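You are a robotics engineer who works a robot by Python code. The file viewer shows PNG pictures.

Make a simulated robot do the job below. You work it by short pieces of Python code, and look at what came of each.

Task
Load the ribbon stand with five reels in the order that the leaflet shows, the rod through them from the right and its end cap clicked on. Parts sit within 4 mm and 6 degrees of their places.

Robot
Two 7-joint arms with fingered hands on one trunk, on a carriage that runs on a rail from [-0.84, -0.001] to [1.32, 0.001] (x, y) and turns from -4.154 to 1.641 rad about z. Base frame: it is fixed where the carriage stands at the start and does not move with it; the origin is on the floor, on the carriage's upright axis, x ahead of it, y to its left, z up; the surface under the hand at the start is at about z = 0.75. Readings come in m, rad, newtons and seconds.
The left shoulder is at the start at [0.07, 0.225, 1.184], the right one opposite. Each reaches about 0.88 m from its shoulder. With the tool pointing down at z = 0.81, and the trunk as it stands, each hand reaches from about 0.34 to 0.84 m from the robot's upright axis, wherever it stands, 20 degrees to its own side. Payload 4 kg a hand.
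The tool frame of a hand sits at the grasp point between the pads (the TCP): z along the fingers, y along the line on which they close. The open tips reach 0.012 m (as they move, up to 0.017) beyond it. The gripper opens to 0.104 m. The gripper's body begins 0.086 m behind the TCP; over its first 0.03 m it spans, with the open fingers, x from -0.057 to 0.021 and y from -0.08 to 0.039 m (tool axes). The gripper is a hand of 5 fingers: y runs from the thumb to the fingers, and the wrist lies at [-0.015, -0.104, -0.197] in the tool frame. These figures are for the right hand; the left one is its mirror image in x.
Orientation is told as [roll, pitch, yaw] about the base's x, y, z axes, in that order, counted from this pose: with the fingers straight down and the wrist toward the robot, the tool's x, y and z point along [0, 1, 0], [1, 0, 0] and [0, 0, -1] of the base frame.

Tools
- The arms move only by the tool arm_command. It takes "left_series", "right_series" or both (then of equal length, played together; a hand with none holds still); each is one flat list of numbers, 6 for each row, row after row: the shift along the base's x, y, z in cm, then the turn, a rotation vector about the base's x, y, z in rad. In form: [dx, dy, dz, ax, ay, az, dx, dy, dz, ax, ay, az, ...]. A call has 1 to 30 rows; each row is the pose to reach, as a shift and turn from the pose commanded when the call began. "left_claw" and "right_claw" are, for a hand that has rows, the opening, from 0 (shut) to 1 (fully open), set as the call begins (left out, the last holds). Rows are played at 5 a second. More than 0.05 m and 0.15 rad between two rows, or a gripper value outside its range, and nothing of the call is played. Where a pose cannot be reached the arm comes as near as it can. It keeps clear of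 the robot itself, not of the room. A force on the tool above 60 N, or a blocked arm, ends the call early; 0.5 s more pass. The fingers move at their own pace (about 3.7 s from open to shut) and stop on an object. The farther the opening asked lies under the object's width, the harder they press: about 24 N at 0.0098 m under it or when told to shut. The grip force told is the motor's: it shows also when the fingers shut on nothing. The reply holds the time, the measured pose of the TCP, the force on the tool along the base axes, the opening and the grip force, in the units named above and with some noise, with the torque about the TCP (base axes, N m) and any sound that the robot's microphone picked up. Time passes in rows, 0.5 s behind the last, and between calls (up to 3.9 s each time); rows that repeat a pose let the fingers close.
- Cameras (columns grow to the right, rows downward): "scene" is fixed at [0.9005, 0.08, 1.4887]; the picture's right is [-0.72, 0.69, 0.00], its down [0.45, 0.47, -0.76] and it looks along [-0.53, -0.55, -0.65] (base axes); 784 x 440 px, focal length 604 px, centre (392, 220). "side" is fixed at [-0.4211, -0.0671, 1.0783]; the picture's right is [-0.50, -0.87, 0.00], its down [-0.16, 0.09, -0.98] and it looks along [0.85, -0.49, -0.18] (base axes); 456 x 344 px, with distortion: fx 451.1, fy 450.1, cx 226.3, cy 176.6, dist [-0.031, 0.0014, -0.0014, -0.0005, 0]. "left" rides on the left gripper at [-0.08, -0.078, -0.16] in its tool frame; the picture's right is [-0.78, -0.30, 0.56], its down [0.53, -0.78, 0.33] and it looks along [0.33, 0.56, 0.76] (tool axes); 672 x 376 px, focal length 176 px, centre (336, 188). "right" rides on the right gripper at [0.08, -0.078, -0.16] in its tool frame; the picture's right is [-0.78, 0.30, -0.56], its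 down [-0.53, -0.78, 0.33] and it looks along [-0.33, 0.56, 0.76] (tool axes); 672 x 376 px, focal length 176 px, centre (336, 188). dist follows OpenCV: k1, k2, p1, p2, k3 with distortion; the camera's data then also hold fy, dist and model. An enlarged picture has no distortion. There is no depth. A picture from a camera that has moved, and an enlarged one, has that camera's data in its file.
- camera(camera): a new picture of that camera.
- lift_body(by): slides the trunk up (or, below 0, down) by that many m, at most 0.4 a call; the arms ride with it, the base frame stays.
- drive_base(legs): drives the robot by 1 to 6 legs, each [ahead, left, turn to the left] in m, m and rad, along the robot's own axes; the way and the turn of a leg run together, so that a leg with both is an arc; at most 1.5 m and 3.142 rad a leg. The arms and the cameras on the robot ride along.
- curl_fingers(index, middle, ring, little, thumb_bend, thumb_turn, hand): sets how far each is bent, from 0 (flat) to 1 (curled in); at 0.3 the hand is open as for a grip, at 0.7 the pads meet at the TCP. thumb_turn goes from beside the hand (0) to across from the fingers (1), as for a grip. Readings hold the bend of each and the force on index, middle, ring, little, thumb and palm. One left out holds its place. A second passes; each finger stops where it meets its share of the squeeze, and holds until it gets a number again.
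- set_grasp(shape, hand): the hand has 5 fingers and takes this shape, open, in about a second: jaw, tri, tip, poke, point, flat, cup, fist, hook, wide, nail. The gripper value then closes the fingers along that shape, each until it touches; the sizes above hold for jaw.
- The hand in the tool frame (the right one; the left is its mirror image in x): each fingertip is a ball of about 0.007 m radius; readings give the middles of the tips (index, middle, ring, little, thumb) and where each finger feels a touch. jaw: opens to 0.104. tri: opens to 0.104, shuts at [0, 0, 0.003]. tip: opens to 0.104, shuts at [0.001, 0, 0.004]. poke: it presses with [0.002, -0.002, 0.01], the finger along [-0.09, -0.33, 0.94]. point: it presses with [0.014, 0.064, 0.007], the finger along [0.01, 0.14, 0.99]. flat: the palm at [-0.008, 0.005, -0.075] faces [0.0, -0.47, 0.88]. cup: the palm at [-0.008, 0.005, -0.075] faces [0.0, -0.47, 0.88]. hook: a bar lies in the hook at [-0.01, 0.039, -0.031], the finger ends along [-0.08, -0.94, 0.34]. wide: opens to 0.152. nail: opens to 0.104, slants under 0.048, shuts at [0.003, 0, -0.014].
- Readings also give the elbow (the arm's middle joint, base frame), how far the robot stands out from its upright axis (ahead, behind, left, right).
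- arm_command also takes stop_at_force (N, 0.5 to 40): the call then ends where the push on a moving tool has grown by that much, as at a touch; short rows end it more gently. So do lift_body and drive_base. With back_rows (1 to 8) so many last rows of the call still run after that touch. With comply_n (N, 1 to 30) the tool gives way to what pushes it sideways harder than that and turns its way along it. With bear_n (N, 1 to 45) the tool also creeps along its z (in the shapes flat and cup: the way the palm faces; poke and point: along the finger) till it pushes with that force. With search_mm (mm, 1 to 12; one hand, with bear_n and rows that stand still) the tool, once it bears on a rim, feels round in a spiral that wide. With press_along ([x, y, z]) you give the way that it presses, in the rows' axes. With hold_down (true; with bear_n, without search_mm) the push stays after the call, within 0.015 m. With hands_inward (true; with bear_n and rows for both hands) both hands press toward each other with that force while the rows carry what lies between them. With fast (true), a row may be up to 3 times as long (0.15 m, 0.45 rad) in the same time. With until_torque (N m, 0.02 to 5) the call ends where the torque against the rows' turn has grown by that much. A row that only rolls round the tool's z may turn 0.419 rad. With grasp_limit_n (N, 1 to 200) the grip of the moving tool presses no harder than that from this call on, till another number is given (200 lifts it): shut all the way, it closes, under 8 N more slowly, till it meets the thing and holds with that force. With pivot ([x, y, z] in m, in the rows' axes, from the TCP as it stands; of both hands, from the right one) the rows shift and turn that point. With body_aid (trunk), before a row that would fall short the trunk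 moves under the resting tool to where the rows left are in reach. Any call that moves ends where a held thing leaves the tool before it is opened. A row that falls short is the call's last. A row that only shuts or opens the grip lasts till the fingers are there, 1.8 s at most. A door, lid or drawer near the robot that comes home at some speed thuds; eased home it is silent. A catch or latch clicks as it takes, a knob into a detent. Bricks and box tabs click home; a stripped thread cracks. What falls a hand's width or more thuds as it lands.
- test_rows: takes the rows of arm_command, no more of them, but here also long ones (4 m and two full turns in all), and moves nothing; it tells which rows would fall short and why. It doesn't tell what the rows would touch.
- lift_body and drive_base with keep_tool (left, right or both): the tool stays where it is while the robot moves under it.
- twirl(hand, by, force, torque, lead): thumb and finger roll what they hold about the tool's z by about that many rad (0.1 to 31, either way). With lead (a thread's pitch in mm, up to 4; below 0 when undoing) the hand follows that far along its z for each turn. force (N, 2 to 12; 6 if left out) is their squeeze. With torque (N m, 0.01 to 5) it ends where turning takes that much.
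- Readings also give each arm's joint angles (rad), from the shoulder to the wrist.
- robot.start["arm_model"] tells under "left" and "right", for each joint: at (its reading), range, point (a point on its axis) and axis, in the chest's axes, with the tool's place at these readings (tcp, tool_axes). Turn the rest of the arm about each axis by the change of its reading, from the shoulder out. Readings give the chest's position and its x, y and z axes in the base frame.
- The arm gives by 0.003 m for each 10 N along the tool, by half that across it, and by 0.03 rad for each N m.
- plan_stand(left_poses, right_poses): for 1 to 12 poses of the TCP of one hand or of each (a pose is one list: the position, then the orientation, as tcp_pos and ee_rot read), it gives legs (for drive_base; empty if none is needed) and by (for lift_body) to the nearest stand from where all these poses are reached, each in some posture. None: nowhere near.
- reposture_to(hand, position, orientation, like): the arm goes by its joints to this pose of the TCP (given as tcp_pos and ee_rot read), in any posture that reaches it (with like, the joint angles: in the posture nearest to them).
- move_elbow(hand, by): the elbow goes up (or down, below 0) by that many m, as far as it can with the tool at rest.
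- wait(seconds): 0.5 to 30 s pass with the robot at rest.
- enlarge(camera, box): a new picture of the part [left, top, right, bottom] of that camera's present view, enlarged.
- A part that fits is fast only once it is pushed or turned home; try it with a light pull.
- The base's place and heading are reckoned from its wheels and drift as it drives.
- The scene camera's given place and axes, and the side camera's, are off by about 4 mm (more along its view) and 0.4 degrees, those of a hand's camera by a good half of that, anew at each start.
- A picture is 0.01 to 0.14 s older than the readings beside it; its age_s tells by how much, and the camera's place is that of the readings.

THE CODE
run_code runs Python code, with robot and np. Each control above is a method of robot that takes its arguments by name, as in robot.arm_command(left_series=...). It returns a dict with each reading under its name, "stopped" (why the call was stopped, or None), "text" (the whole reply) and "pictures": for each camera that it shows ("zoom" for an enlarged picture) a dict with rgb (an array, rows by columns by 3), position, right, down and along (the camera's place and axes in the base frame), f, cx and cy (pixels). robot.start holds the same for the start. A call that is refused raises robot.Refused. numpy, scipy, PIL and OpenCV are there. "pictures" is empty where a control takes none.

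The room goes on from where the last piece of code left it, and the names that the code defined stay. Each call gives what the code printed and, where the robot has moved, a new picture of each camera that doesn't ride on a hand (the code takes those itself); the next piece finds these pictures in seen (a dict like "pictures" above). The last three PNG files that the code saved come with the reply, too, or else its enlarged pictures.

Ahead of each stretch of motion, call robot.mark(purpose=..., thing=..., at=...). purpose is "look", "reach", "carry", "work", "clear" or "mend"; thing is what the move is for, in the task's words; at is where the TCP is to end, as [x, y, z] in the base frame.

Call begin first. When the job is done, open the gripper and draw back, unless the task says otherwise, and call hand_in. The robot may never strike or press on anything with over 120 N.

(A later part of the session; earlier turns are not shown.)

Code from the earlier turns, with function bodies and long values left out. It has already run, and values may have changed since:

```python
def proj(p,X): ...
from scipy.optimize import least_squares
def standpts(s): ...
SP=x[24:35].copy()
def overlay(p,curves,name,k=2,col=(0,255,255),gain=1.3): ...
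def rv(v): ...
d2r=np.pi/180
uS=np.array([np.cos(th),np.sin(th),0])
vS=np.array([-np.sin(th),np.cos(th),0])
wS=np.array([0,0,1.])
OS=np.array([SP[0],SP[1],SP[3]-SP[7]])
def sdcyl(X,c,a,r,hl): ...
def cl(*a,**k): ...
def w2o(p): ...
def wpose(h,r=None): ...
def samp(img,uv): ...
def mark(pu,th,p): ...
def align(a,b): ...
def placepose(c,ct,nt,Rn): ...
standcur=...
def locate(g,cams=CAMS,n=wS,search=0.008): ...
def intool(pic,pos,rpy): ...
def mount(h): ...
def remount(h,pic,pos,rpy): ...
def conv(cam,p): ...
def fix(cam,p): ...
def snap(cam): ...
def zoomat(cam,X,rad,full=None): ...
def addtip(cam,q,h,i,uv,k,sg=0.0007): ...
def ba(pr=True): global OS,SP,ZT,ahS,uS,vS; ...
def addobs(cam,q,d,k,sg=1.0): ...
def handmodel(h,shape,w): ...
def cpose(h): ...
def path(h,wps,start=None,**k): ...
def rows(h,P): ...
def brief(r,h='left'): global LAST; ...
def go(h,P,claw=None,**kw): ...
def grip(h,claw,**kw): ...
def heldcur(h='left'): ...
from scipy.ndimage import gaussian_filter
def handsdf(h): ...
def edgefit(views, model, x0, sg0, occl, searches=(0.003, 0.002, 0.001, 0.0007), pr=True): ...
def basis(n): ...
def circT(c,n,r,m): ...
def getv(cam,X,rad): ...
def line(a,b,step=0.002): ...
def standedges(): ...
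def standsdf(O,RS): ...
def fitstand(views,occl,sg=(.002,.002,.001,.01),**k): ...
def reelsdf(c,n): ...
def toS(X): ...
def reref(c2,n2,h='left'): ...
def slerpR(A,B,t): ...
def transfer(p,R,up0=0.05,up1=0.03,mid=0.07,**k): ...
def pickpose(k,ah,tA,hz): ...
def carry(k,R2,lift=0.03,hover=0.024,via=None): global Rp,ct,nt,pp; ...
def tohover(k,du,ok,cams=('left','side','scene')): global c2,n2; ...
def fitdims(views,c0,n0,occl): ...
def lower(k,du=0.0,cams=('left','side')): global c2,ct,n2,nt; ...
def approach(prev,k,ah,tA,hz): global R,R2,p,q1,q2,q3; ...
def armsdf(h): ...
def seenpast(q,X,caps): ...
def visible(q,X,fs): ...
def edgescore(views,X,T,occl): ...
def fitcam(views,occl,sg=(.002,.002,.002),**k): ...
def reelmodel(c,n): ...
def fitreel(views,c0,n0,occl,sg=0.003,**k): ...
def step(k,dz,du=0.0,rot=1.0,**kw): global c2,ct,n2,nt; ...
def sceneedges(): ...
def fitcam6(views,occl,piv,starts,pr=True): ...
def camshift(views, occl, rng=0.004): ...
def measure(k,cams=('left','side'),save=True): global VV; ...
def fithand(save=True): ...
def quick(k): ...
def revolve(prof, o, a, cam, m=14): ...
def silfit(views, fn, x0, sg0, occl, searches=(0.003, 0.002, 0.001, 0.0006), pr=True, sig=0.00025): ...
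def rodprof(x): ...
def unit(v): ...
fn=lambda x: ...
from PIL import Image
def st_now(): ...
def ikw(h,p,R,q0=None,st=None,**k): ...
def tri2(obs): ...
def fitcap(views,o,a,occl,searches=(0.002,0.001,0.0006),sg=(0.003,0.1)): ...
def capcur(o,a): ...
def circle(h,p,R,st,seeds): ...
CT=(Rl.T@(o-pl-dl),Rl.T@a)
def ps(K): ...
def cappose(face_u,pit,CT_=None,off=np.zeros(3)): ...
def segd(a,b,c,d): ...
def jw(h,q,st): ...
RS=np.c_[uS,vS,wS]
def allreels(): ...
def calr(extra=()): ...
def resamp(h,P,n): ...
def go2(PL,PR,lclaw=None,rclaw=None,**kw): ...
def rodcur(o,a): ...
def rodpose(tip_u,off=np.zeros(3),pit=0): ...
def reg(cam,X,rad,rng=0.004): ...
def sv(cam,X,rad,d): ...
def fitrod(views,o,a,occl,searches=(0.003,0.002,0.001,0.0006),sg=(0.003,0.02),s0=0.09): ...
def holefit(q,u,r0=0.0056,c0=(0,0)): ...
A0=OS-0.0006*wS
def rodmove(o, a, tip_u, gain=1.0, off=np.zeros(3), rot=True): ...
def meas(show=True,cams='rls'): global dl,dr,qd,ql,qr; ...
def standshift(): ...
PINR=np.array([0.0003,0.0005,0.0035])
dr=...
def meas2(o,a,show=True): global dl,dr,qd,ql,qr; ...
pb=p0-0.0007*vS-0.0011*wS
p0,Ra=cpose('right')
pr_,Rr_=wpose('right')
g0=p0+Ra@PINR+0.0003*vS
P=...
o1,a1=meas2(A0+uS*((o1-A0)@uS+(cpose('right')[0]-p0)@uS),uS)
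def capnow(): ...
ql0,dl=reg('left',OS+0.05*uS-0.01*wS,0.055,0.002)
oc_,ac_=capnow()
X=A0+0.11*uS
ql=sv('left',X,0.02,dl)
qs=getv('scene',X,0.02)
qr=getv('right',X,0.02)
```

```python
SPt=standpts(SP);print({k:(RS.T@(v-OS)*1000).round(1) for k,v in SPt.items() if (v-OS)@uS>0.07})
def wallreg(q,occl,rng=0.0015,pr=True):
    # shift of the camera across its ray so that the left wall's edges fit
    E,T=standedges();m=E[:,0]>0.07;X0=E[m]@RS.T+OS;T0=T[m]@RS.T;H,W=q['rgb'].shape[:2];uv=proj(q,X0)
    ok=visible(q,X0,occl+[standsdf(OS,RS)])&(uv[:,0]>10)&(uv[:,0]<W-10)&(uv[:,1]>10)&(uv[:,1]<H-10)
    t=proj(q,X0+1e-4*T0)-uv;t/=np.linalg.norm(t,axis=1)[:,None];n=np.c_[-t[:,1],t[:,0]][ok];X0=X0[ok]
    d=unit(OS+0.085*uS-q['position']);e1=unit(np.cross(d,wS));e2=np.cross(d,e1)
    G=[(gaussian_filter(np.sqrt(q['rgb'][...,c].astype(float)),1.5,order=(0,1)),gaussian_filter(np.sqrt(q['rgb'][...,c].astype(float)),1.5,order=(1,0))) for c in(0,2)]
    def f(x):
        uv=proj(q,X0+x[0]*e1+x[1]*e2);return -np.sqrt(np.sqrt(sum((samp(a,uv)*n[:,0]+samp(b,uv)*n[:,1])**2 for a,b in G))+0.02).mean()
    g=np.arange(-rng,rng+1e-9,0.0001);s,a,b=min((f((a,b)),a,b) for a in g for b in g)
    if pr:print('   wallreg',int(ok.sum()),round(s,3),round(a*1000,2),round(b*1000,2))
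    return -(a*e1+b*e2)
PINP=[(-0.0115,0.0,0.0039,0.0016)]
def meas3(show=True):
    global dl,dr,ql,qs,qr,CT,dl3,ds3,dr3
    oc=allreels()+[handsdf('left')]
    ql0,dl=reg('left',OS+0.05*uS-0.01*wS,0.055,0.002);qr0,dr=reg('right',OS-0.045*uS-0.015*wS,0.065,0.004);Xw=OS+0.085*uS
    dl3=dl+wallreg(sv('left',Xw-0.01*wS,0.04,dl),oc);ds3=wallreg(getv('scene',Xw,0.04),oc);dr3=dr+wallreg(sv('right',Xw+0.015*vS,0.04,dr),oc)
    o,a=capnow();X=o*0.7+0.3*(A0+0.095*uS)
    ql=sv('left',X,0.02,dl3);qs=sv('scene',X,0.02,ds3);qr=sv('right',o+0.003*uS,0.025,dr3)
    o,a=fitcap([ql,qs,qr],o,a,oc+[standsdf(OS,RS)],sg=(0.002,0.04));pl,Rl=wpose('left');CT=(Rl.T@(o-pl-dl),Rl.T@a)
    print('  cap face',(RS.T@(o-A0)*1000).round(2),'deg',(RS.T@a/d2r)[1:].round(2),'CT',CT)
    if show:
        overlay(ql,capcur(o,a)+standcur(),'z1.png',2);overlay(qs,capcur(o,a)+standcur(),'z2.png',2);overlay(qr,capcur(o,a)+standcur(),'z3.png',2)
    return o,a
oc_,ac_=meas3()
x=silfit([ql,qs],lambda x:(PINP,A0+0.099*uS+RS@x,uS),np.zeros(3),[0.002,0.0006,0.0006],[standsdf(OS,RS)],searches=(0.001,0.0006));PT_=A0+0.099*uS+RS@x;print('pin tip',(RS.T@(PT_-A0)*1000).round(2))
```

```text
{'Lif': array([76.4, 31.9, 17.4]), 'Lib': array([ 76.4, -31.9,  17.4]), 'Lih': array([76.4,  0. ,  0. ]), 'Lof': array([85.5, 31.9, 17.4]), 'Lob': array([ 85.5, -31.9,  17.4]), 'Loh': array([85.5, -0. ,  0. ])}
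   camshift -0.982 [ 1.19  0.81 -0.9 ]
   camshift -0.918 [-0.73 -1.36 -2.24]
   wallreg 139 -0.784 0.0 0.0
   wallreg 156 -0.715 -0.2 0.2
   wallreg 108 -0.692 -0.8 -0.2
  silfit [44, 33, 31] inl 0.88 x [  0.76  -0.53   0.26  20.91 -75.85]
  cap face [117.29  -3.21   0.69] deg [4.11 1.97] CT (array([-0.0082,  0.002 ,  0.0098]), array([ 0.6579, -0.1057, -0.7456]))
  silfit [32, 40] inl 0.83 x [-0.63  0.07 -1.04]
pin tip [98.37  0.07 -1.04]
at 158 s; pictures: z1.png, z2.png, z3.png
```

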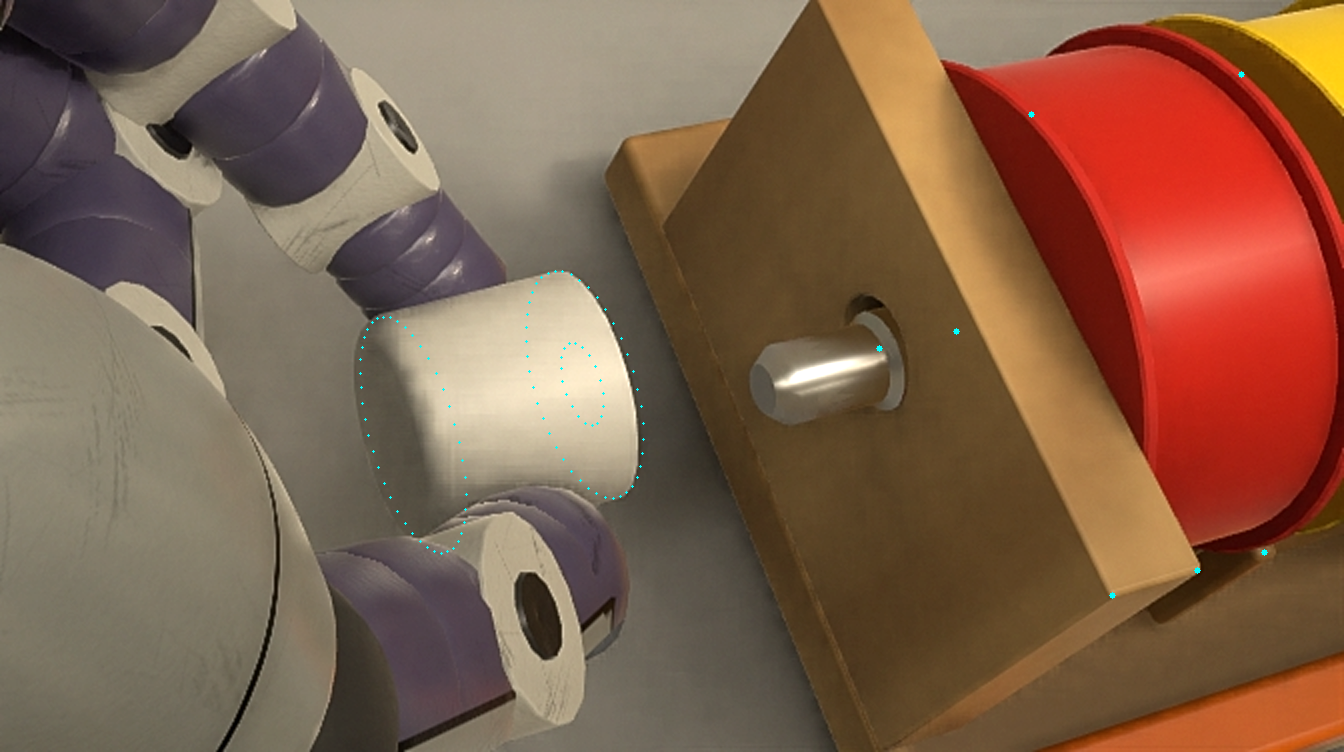

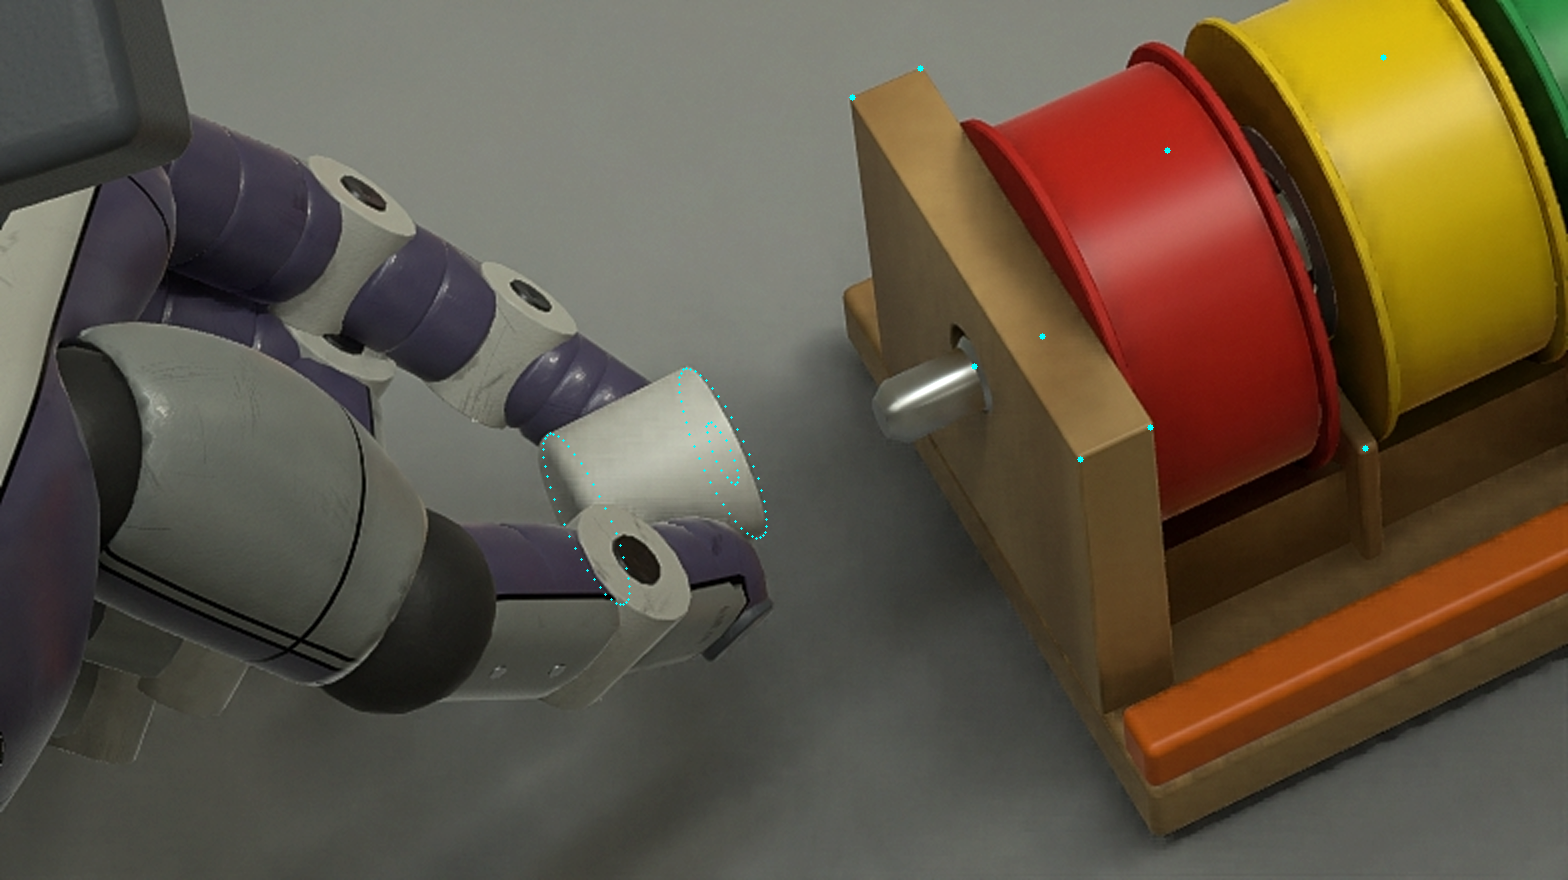

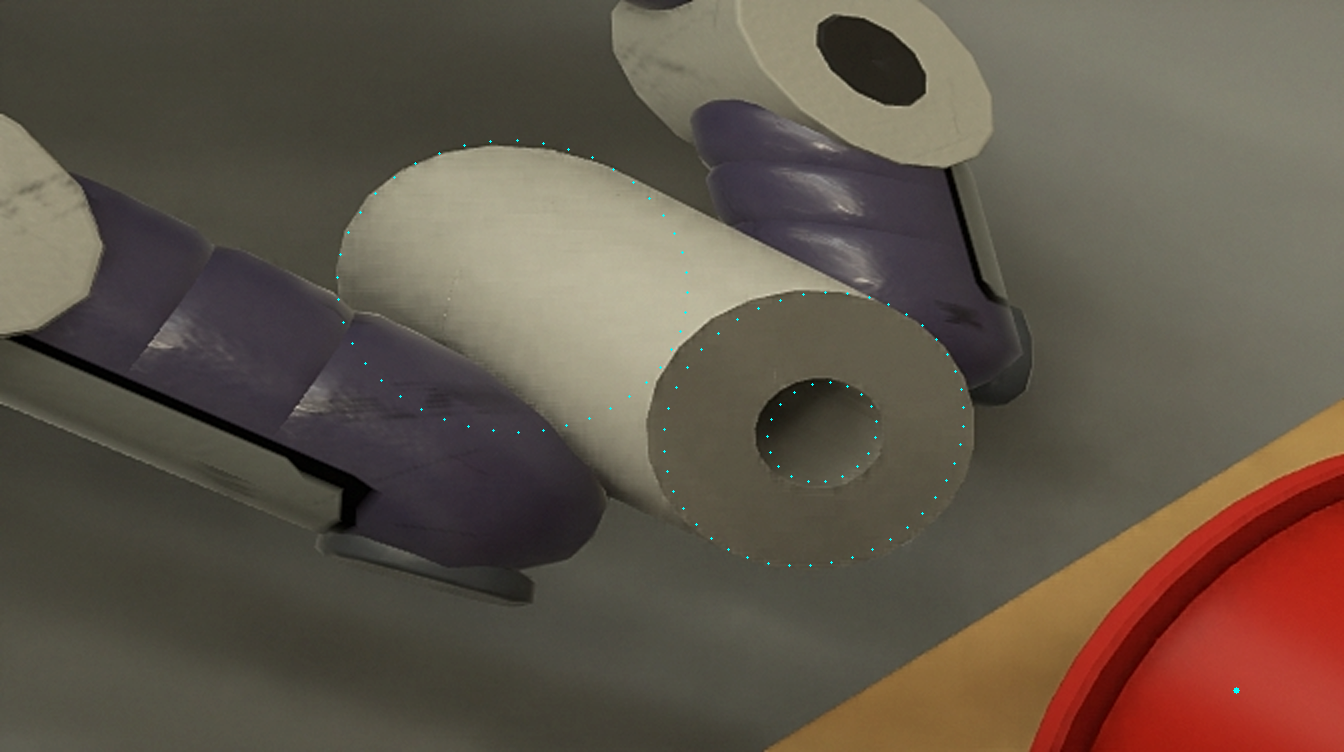

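```python
def capout(o,a,L,r,cam):
    X,T=revolve([(0,L,r,0.0012)],o,a,cam);n=(len(X)-28)//2;keep=np.r_[np.arange(0,12),np.arange(n,n+12),np.arange(len(X)-14,len(X))];X,T=X[keep],T[keep]
    ph=np.linspace(0,2*np.pi,60,endpoint=False);e1=unit(np.cross(a,wS));e2=np.cross(a,e1);D=np.outer(np.cos(ph),e1)+np.outer(np.sin(ph),e2);TT=np.cross(a,D)
    return np.r_[X,o+r*D,o+0.00425*D[::2]],np.r_[T,TT,TT[::2]],D
def capfit2(views,o,a,occl,L=0.0192,r=0.011,free=True,searches=(0.0015,0.001,0.0006,0.0004)):
    x=np.zeros(7);sg=np.array([0.002]*3+[0.1]*2+([0.001,0.0003] if free else [1e-5,1e-5]))
    def fn(x): return o+RS@x[:3],unit(a+x[3]*vS+x[4]*wS),L+x[5],r+x[6]
    for q in views:
        if 'im' not in q:q['im']=[gaussian_filter(np.sqrt(q['rgb'][...,c].astype(float)),0.9) for c in range(3)]
    for srch in searches:
        data=[];oo,aa,LL,rr=fn(x)
        for q in views:
            X,T,D=capout(oo,aa,LL,rr,q['position']);v=q['position']-oo;face=v@aa<0
            ok=np.r_[np.ones(38,bool),face|(D@unit(v)>0.15),np.full(30,face)]&visible(q,X,occl)
            im=q['im'];H,W=im[0].shape;uv=proj(q,X);t=proj(q,X+1e-4*T)-uv;t/=np.linalg.norm(t,axis=1)[:,None]+1e-12;n=np.c_[-t[:,1],t[:,0]]
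            ppm=q['f']/((X-q['position'])@q['along']);s=np.outer(np.maximum(srch*ppm,2.),np.linspace(-1,1,31));ok&=(uv[:,0]>3)&(uv[:,0]<W-3)&(uv[:,1]>3)&(uv[:,1]<H-3)
            U=(uv[:,None]+s[:,:,None]*n[:,None]).reshape(-1,2);nn=np.repeat(n,31,0);tt=np.repeat(t,31,0)
            g=np.sqrt(sum((sum(samp(c,U+nn+k*tt)-samp(c,U-nn+k*tt) for k in(-1.5,0,1.5))/3)**2 for c in im)).reshape(-1,31)
            i=(g*np.exp(-0.5*np.linspace(-1,1,31)**2*0.3)).argmax(1);j=np.arange(len(i));ok&=(g[j,i]>0.25)&(i>0)&(i<30)
            data.append((q,ok,(uv+s[j,i][:,None]*n)[ok],n[ok],ppm[ok]))
        def res(x): return np.concatenate([((proj(q,capout(*fn(x),q['position'])[0][ok])-tg)*n).sum(1)/ppm/0.00015 for q,ok,tg,n,ppm in data]+[x/sg])
        f=least_squares(res,x,loss='cauchy',f_scale=max(1,srch/0.0005),x_scale=sg);x=f.x
    oo,aa,LL,rr=fn(x);print('  capfit',[int(d[1].sum()) for d in data],np.mean(abs(f.fun)<1.3).round(2),'face',(RS.T@(oo-A0)*1000).round(2),'deg',(RS.T@aa/d2r)[1:].round(2),'L,r',round(LL,4),round(rr,5));return oo,aa,LL,rr
occ=allreels()+[handsdf('left'),standsdf(OS,RS)]
o2,a2,L2,r2=capfit2([ql,qs,qr],oc_,uS,occ);capfit2([ql,qs,qr],oc_,ac_,occ);capfit2([ql,qr],o2,a2,occ);capfit2([ql,qs],o2,a2,occ);capfit2([qr],o2,a2,occ)
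overlay(ql,capcur(o2,a2),'z1.png',2);overlay(qr,capcur(o2,a2),'z3.png',2)
```

```text
capfit [58, 47, 107] 0.91 face [117.07  -2.98   0.93] deg [ 1.1  -2.16] L,r 0.0197 0.01099
  capfit [58, 47, 107] 0.91 face [117.07  -2.98   0.93] deg [ 1.1  -2.17] L,r 0.0197 0.01099
  capfit [57, 108] 0.95 face [117.09  -2.98   0.9 ] deg [ 1.11 -2.31] L,r 0.0196 0.01099
  capfit [56, 46] 0.96 face [117.26  -3.11   0.97] deg [ 2.   -1.05] L,r 0.0195 0.01101
  capfit [108] 0.97 face [115.6   -2.17   2.53] deg [ 1.21 -2.34] L,r 0.0194 0.01089
at 158 s; pictures: z1.png, z3.png
```

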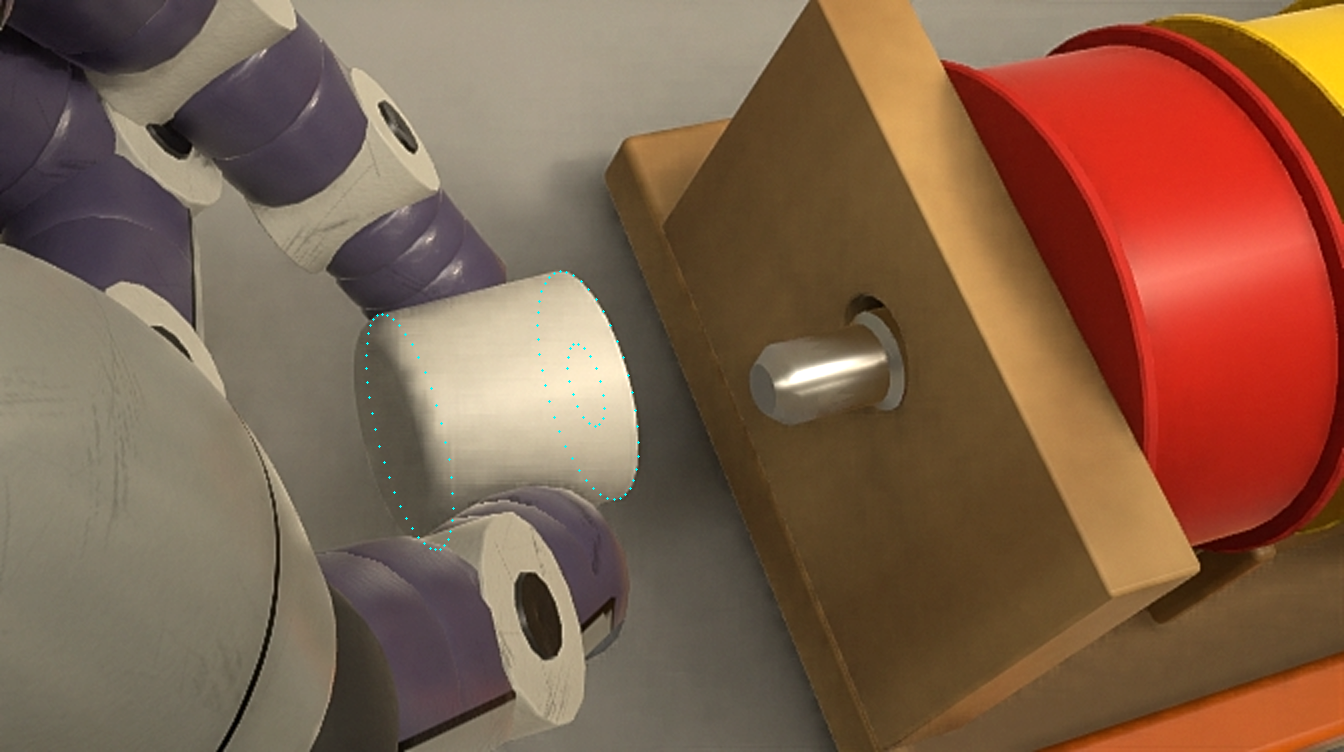

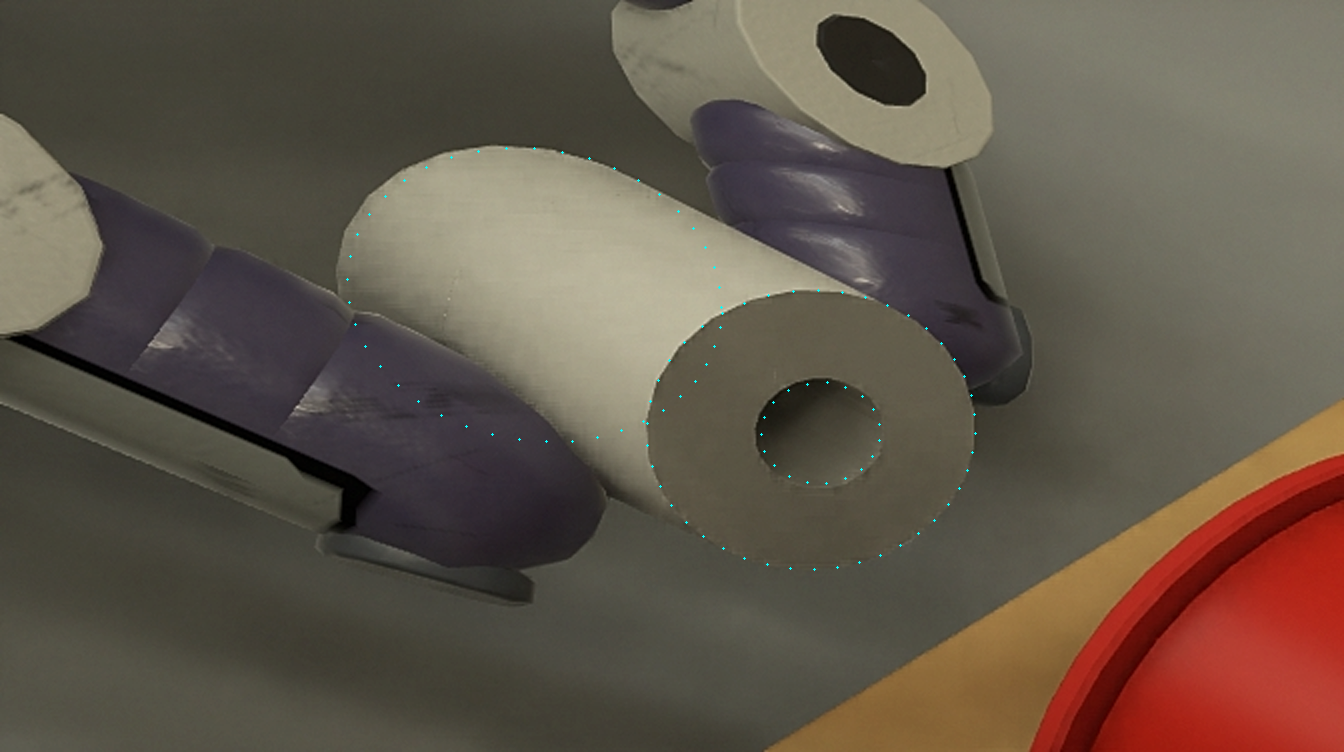

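```python
pl,Rl=wpose('left');CT=(Rl.T@(o2-pl-dl),Rl.T@a2);CAPL=0.0197
def capmove(o,a,face_u,tgt,gain=0.7,rot=True):
    p0,Ra=cpose('left');Q=align(a,uS) if rot else np.eye(3);d=A0+face_u*uS+tgt[0]*vS+tgt[1]*wS-o;d=uS*(d@uS)+gain*(d-uS*(d@uS))
    return p0+Ra@CT[0]+d-Q@Ra@CT[0],Q@Ra
def meas3(pin=True):
    global dl,dr,ql,qs,qr,CT,dl3,ds3,dr3,PT_
    oc=allreels()+[handsdf('left')]
    ql0,dl=reg('left',OS+0.05*uS-0.01*wS,0.055,0.003);qr0,dr=reg('right',OS-0.045*uS-0.015*wS,0.065,0.004);Xw=OS+0.085*uS
    dl3=dl+wallreg(sv('left',Xw-0.01*wS,0.04,dl),oc);ds3=wallreg(getv('scene',Xw,0.04),oc,0.003);dr3=dr+wallreg(sv('right',Xw+0.015*vS,0.04,dr),oc)
    o,a=capnow();X=o*0.7+0.3*(A0+0.095*uS)
    ql=sv('left',X,0.02,dl3);qs=sv('scene',X,0.02,ds3);qr=sv('right',o+0.003*uS,0.025,dr3)
    o,a,_,_=capfit2([ql,qs,qr],o,a,oc+[standsdf(OS,RS)],L=CAPL,free=False);pl,Rl=wpose('left');CT=(Rl.T@(o-pl-dl),Rl.T@a);print('  CT',CT)
    if pin:
        x=silfit([ql,qs],lambda x:(PINP,A0+0.0993*uS+RS@x+0.0002*vS-0.0004*wS,uS),np.zeros(3),[0.002,0.0003,0.0003],[standsdf(OS,RS),lambda X:sdcyl(X,o+0.0098*a,a,0.0115,0.0103)],searches=(0.001,0.0006));PT_=A0+0.0993*uS+RS@x+0.0002*vS-0.0004*wS;print('  pin tip',(RS.T@(PT_-A0)*1000).round(2))
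    overlay(ql,capcur(o,a)+standcur(),'z1.png',2);overlay(qs,capcur(o,a)+standcur(),'z2.png',2);overlay(qr,capcur(o,a)+standcur(),'z3.png',2)
    return o,a
pe,Re=capmove(o2,a2,0.1028,(0.0003,-0.0005));PL=path('left',[(pe,Re)],vs=0.0035);p0,Ra=cpose('right')
PR=[(p0+0.0012*uS*(i+1)/len(PL),Ra) for i in range(len(PL))]
mark('carry','end cap',pe);r=go2(PL,PR,grasp_limit_n=20,stop_at_force=5)
oc_,ac_=meas3()
```

```text
every row is in reach
t 159.7 stopped None heard None {'tcp_pos': [0.6156, -0.3933, 0.7958], 'ee_rot': [-0.789, 0.086, -1.859], 'force': [-0.3, -0.5, -0.6], 'moment': [0.01, 0.0, 0.0], 'width': 0.0167, 'grip_force': 20.1, 'bend': [0.64, 1.0, 1.0, 1.0, 0.64, 1.0], 'finger forces': [18.3, 0.1, 0.1, 0.0, 17.9, 0.0], 'fingertips': [[0.0001, 0.0148, 0.0029], [0.0077, -0.0029, -0.0585], [0.0244, -0.0038, -0.066], [0.0367, -0.0055, -0.0707], [-0.0016, -0.0157, 0.0031]], 'touch': [[0.0001, 0.0115, 0.0022], None, None, None, [0.0002, -0.0095, 0.0014]], 'joint angles': [-0.333, 0.456, 0.175, 1.773, 1.351, -1.112, -0.183], 'elbow': [0.7911, -0.0281, 0.9732]}
  err mm [-1.6  0.7  0.9] deg [-0.13 -0.03 -0.17]
t 159.7 stopped None heard None {'tcp_pos': [0.4063, -0.3444, 0.795], 'ee_rot': [0.141, 0.002, -1.809], 'force': [-2.5, 2.0, 0.5], 'moment': [0.02, 0.06, -0.03], 'width': 0.0162, 'grip_force': 20.0, 'bend': [0.64, 1.0, 1.0, 1.0, 0.63, 1.0], 'finger forces': [17.7, 0.0, 0.0, 0.0, 18.8, 0.0], 'fingertips': [[0.0002, 0.014, 0.005], [-0.0097, -0.0014, -0.0587], [-0.0262, -0.0053, -0.0649], [-0.0371, -0.0047, -0.0693], [0.0005, -0.0157, 0.0024]], 'touch': [[0.0005, 0.0113, 0.0027], None, None, None, [0.0004, -0.0108, 0.0025]], 'joint angles': [0.024, 0.204, -1.051, 1.977, -0.431, -1.456, 1.229], 'elbow': [0.1303, -0.056, 0.9346]}
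  err mm [-2.2  1.9 -0.5] deg [ 0.14  0.03 -0.04]
   camshift -0.972 [ 0.07  0.73 -0.37]
   camshift -0.912 [-1.38 -0.68 -2.94]
   wallreg 142 -0.766 0.0 0.0
   wallreg 156 -0.729 -0.3 0.2
   wallreg 108 -0.732 -0.7 -0.1
  capfit [53, 46, 97] 0.9 face [103.07   1.31   1.57] deg [-1.27 -0.36] L,r 0.0197 0.01099
  CT (array([-0.0085,  0.0015,  0.0092]), array([ 0.7104, -0.0267, -0.7033]))
  silfit [26, 38] inl 0.94 x [0.6  0.61 0.29]
  pin tip [99.9   0.81 -0.11]
at 160 s; pictures: scene, side, z1.png, z2.png, z3.png
```

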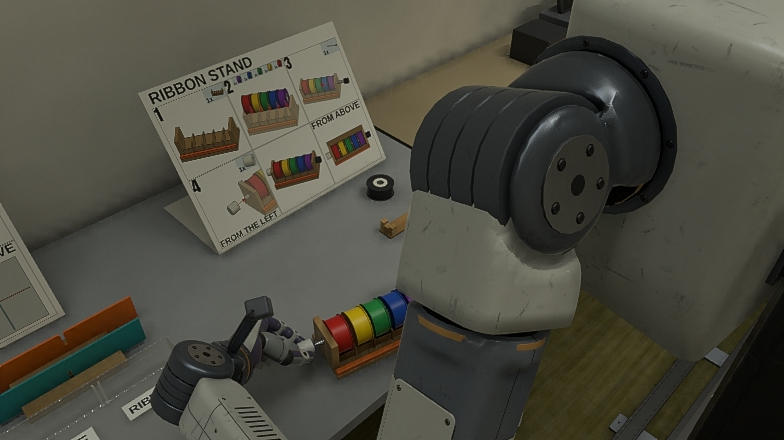

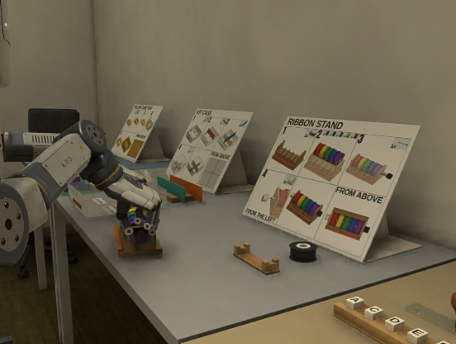

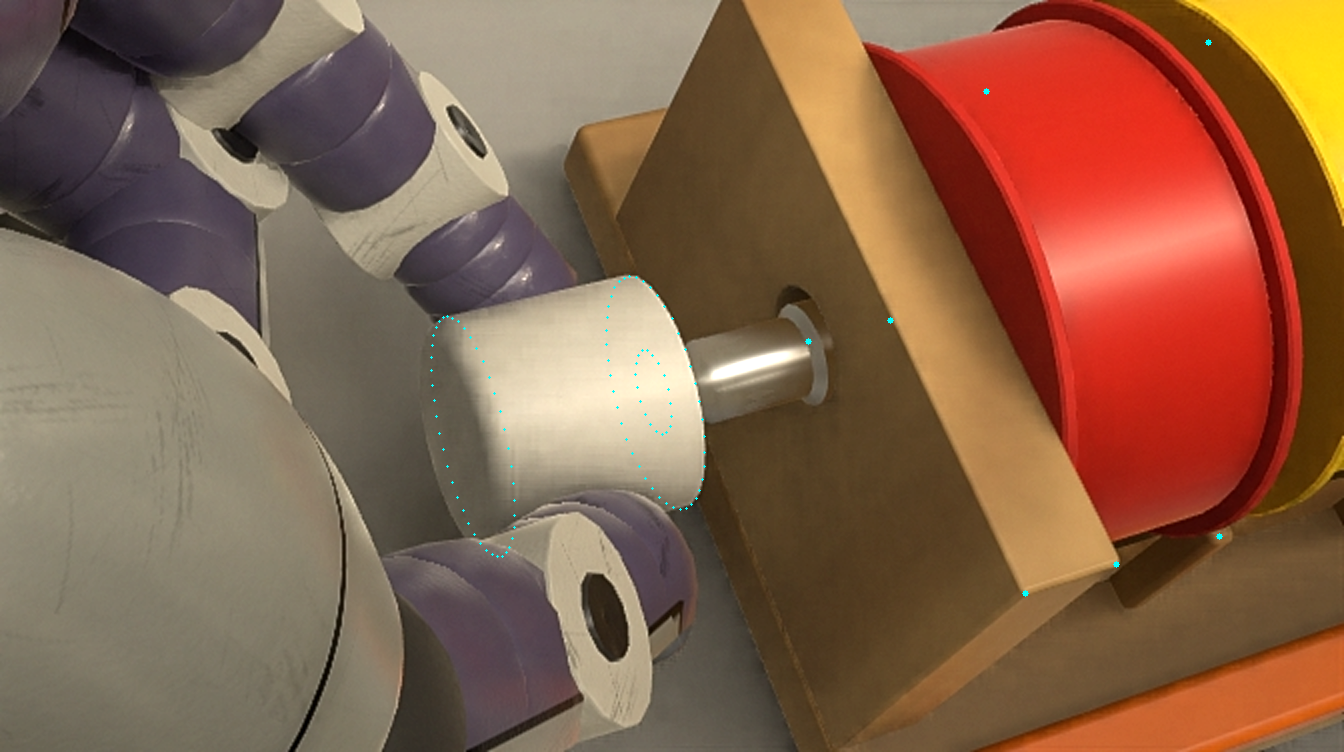

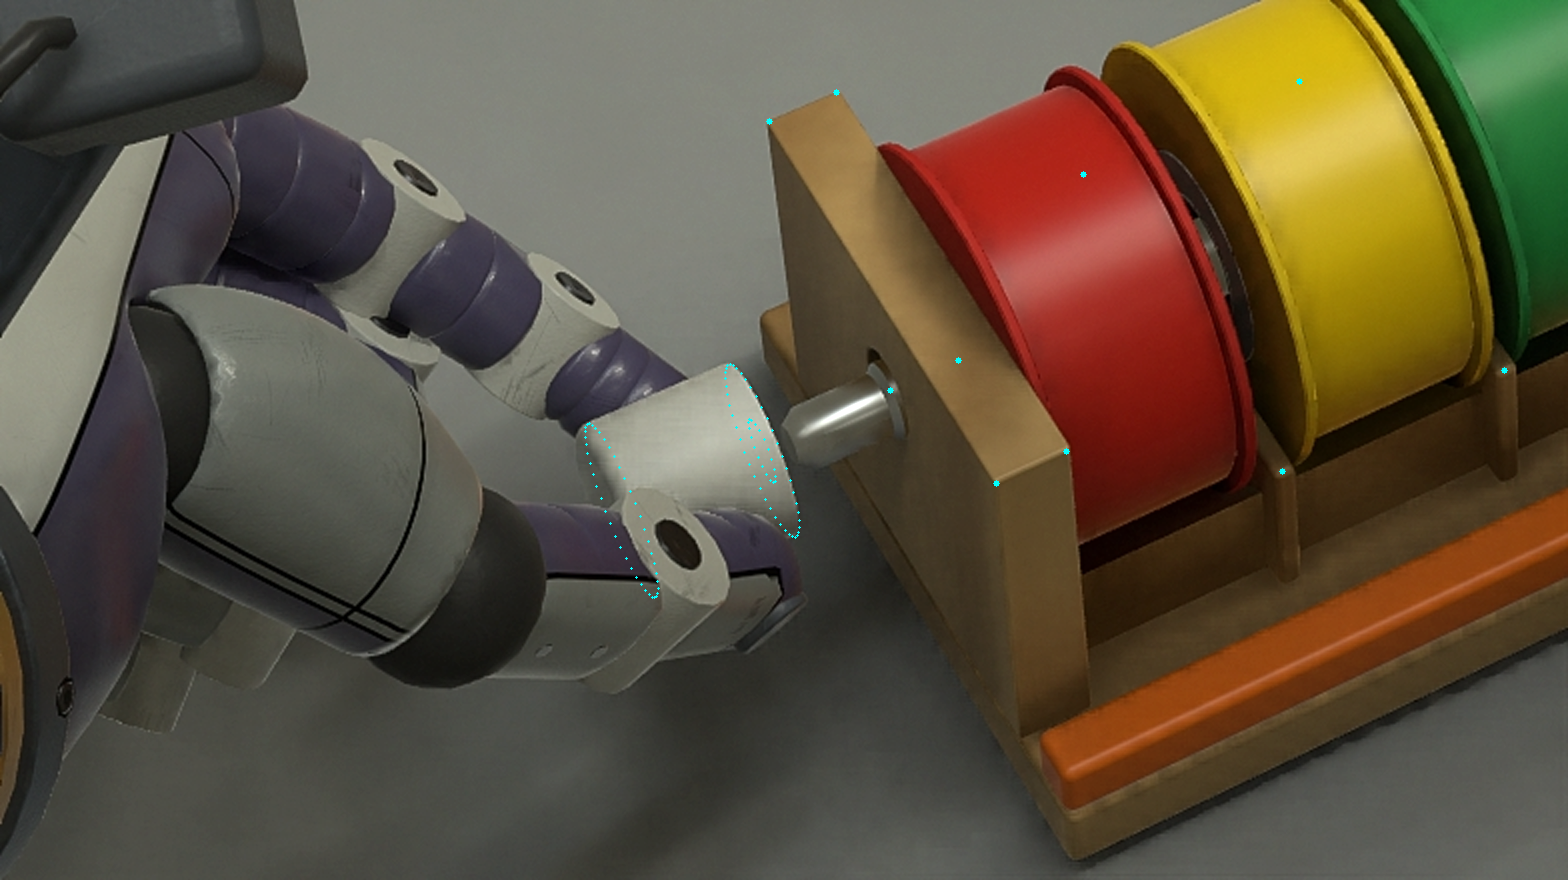

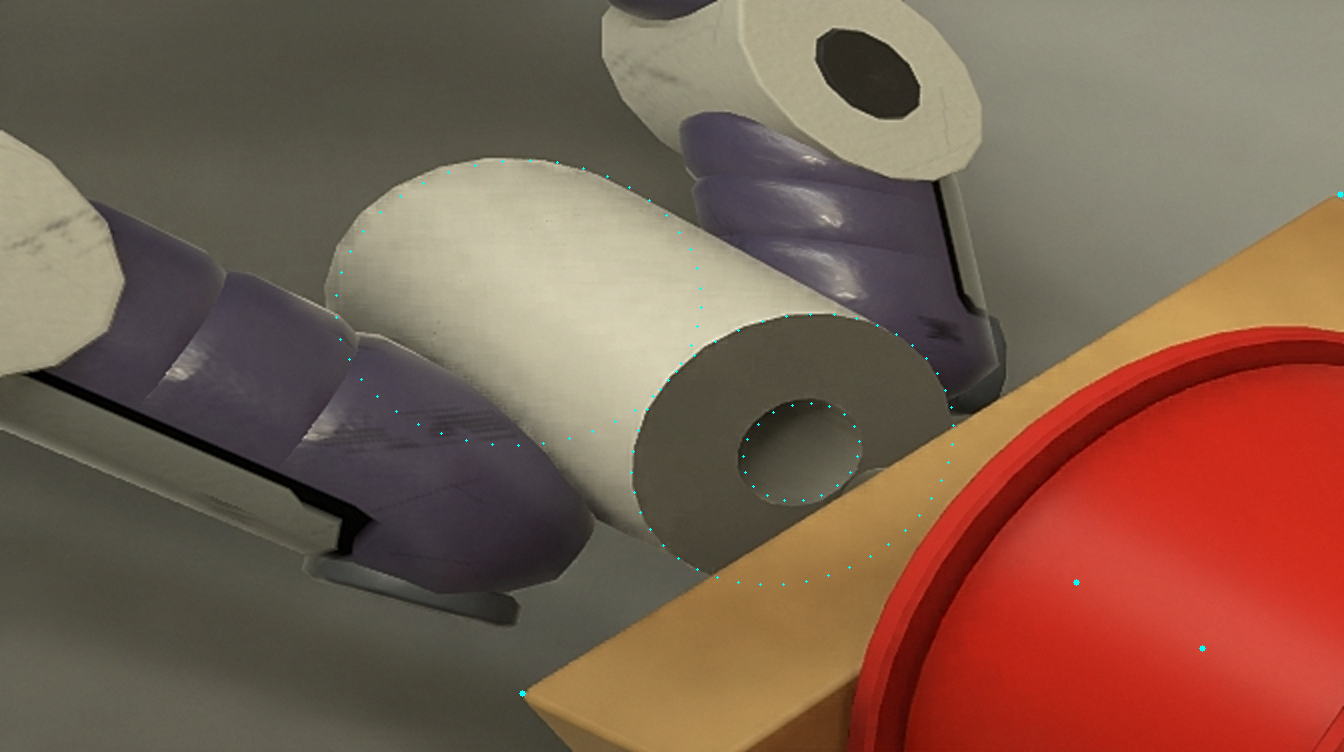

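```python
p0,Ra=cpose('left');pb=p0-0.0002*vS-0.0011*wS
P=[(pb-d*uS,Ra) for d in(0.0005,0.0012,0.0022,0.0035,0.005,0.0065,0.008)]
mark('work','end cap',pb-0.016*uS);r=go('left',P,stop_at_force=4);print(r['right_force'])
oc_,ac_=meas3()
```

```text
t 161.4 stopped None heard None {'tcp_pos': [0.6093, -0.392, 0.7938], 'ee_rot': [-0.789, 0.086, -1.859], 'force': [0.4, 0.5, 0.5], 'moment': [-0.01, 0.0, 0.01], 'width': 0.0167, 'grip_force': 20.2, 'bend': [0.64, 1.0, 1.0, 1.0, 0.64, 1.0], 'finger forces': [18.6, 0.1, 0.1, 0.1, 18.0, 0.1], 'fingertips': [[0.0005, 0.015, 0.0037], [0.0077, -0.0029, -0.0585], [0.0244, -0.0038, -0.066], [0.0367, -0.0055, -0.0707], [-0.0016, -0.0157, 0.0031]], 'touch': [[-0.0004, 0.0113, 0.0034], None, None, None, [0.0006, -0.0095, 0.0021]], 'joint angles': [-0.335, 0.445, 0.162, 1.778, 1.335, -1.103, -0.176], 'elbow': [0.7888, -0.0272, 0.9724]}
  err mm [-0.1  0.3 -0. ] deg [-0.13 -0.03 -0.17]
[-2.1, 0.4, 0.5]
   camshift -0.95 [1.15 0.86 0.08]
   camshift -0.924 [-1.3  -0.75 -3.09]
   wallreg 142 -0.774 0.0 0.0
   wallreg 156 -0.728 -0.3 0.3
   wallreg 108 -0.758 -0.9 -0.1
  capfit [56, 43, 42] 0.67 face [95.68  0.81 -0.92] deg [-1.41 -0.78] L,r 0.0197 0.011
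  CT (array([-0.0084,  0.0017,  0.0091]), array([ 0.7155, -0.0238, -0.6982]))
  silfit [17, 18] inl 0.89 x [-0.01  0.4   0.  ]
  pin tip [99.29  0.6  -0.4 ]
at 161 s; pictures: scene, side, z1.png, z2.png, z3.png
```

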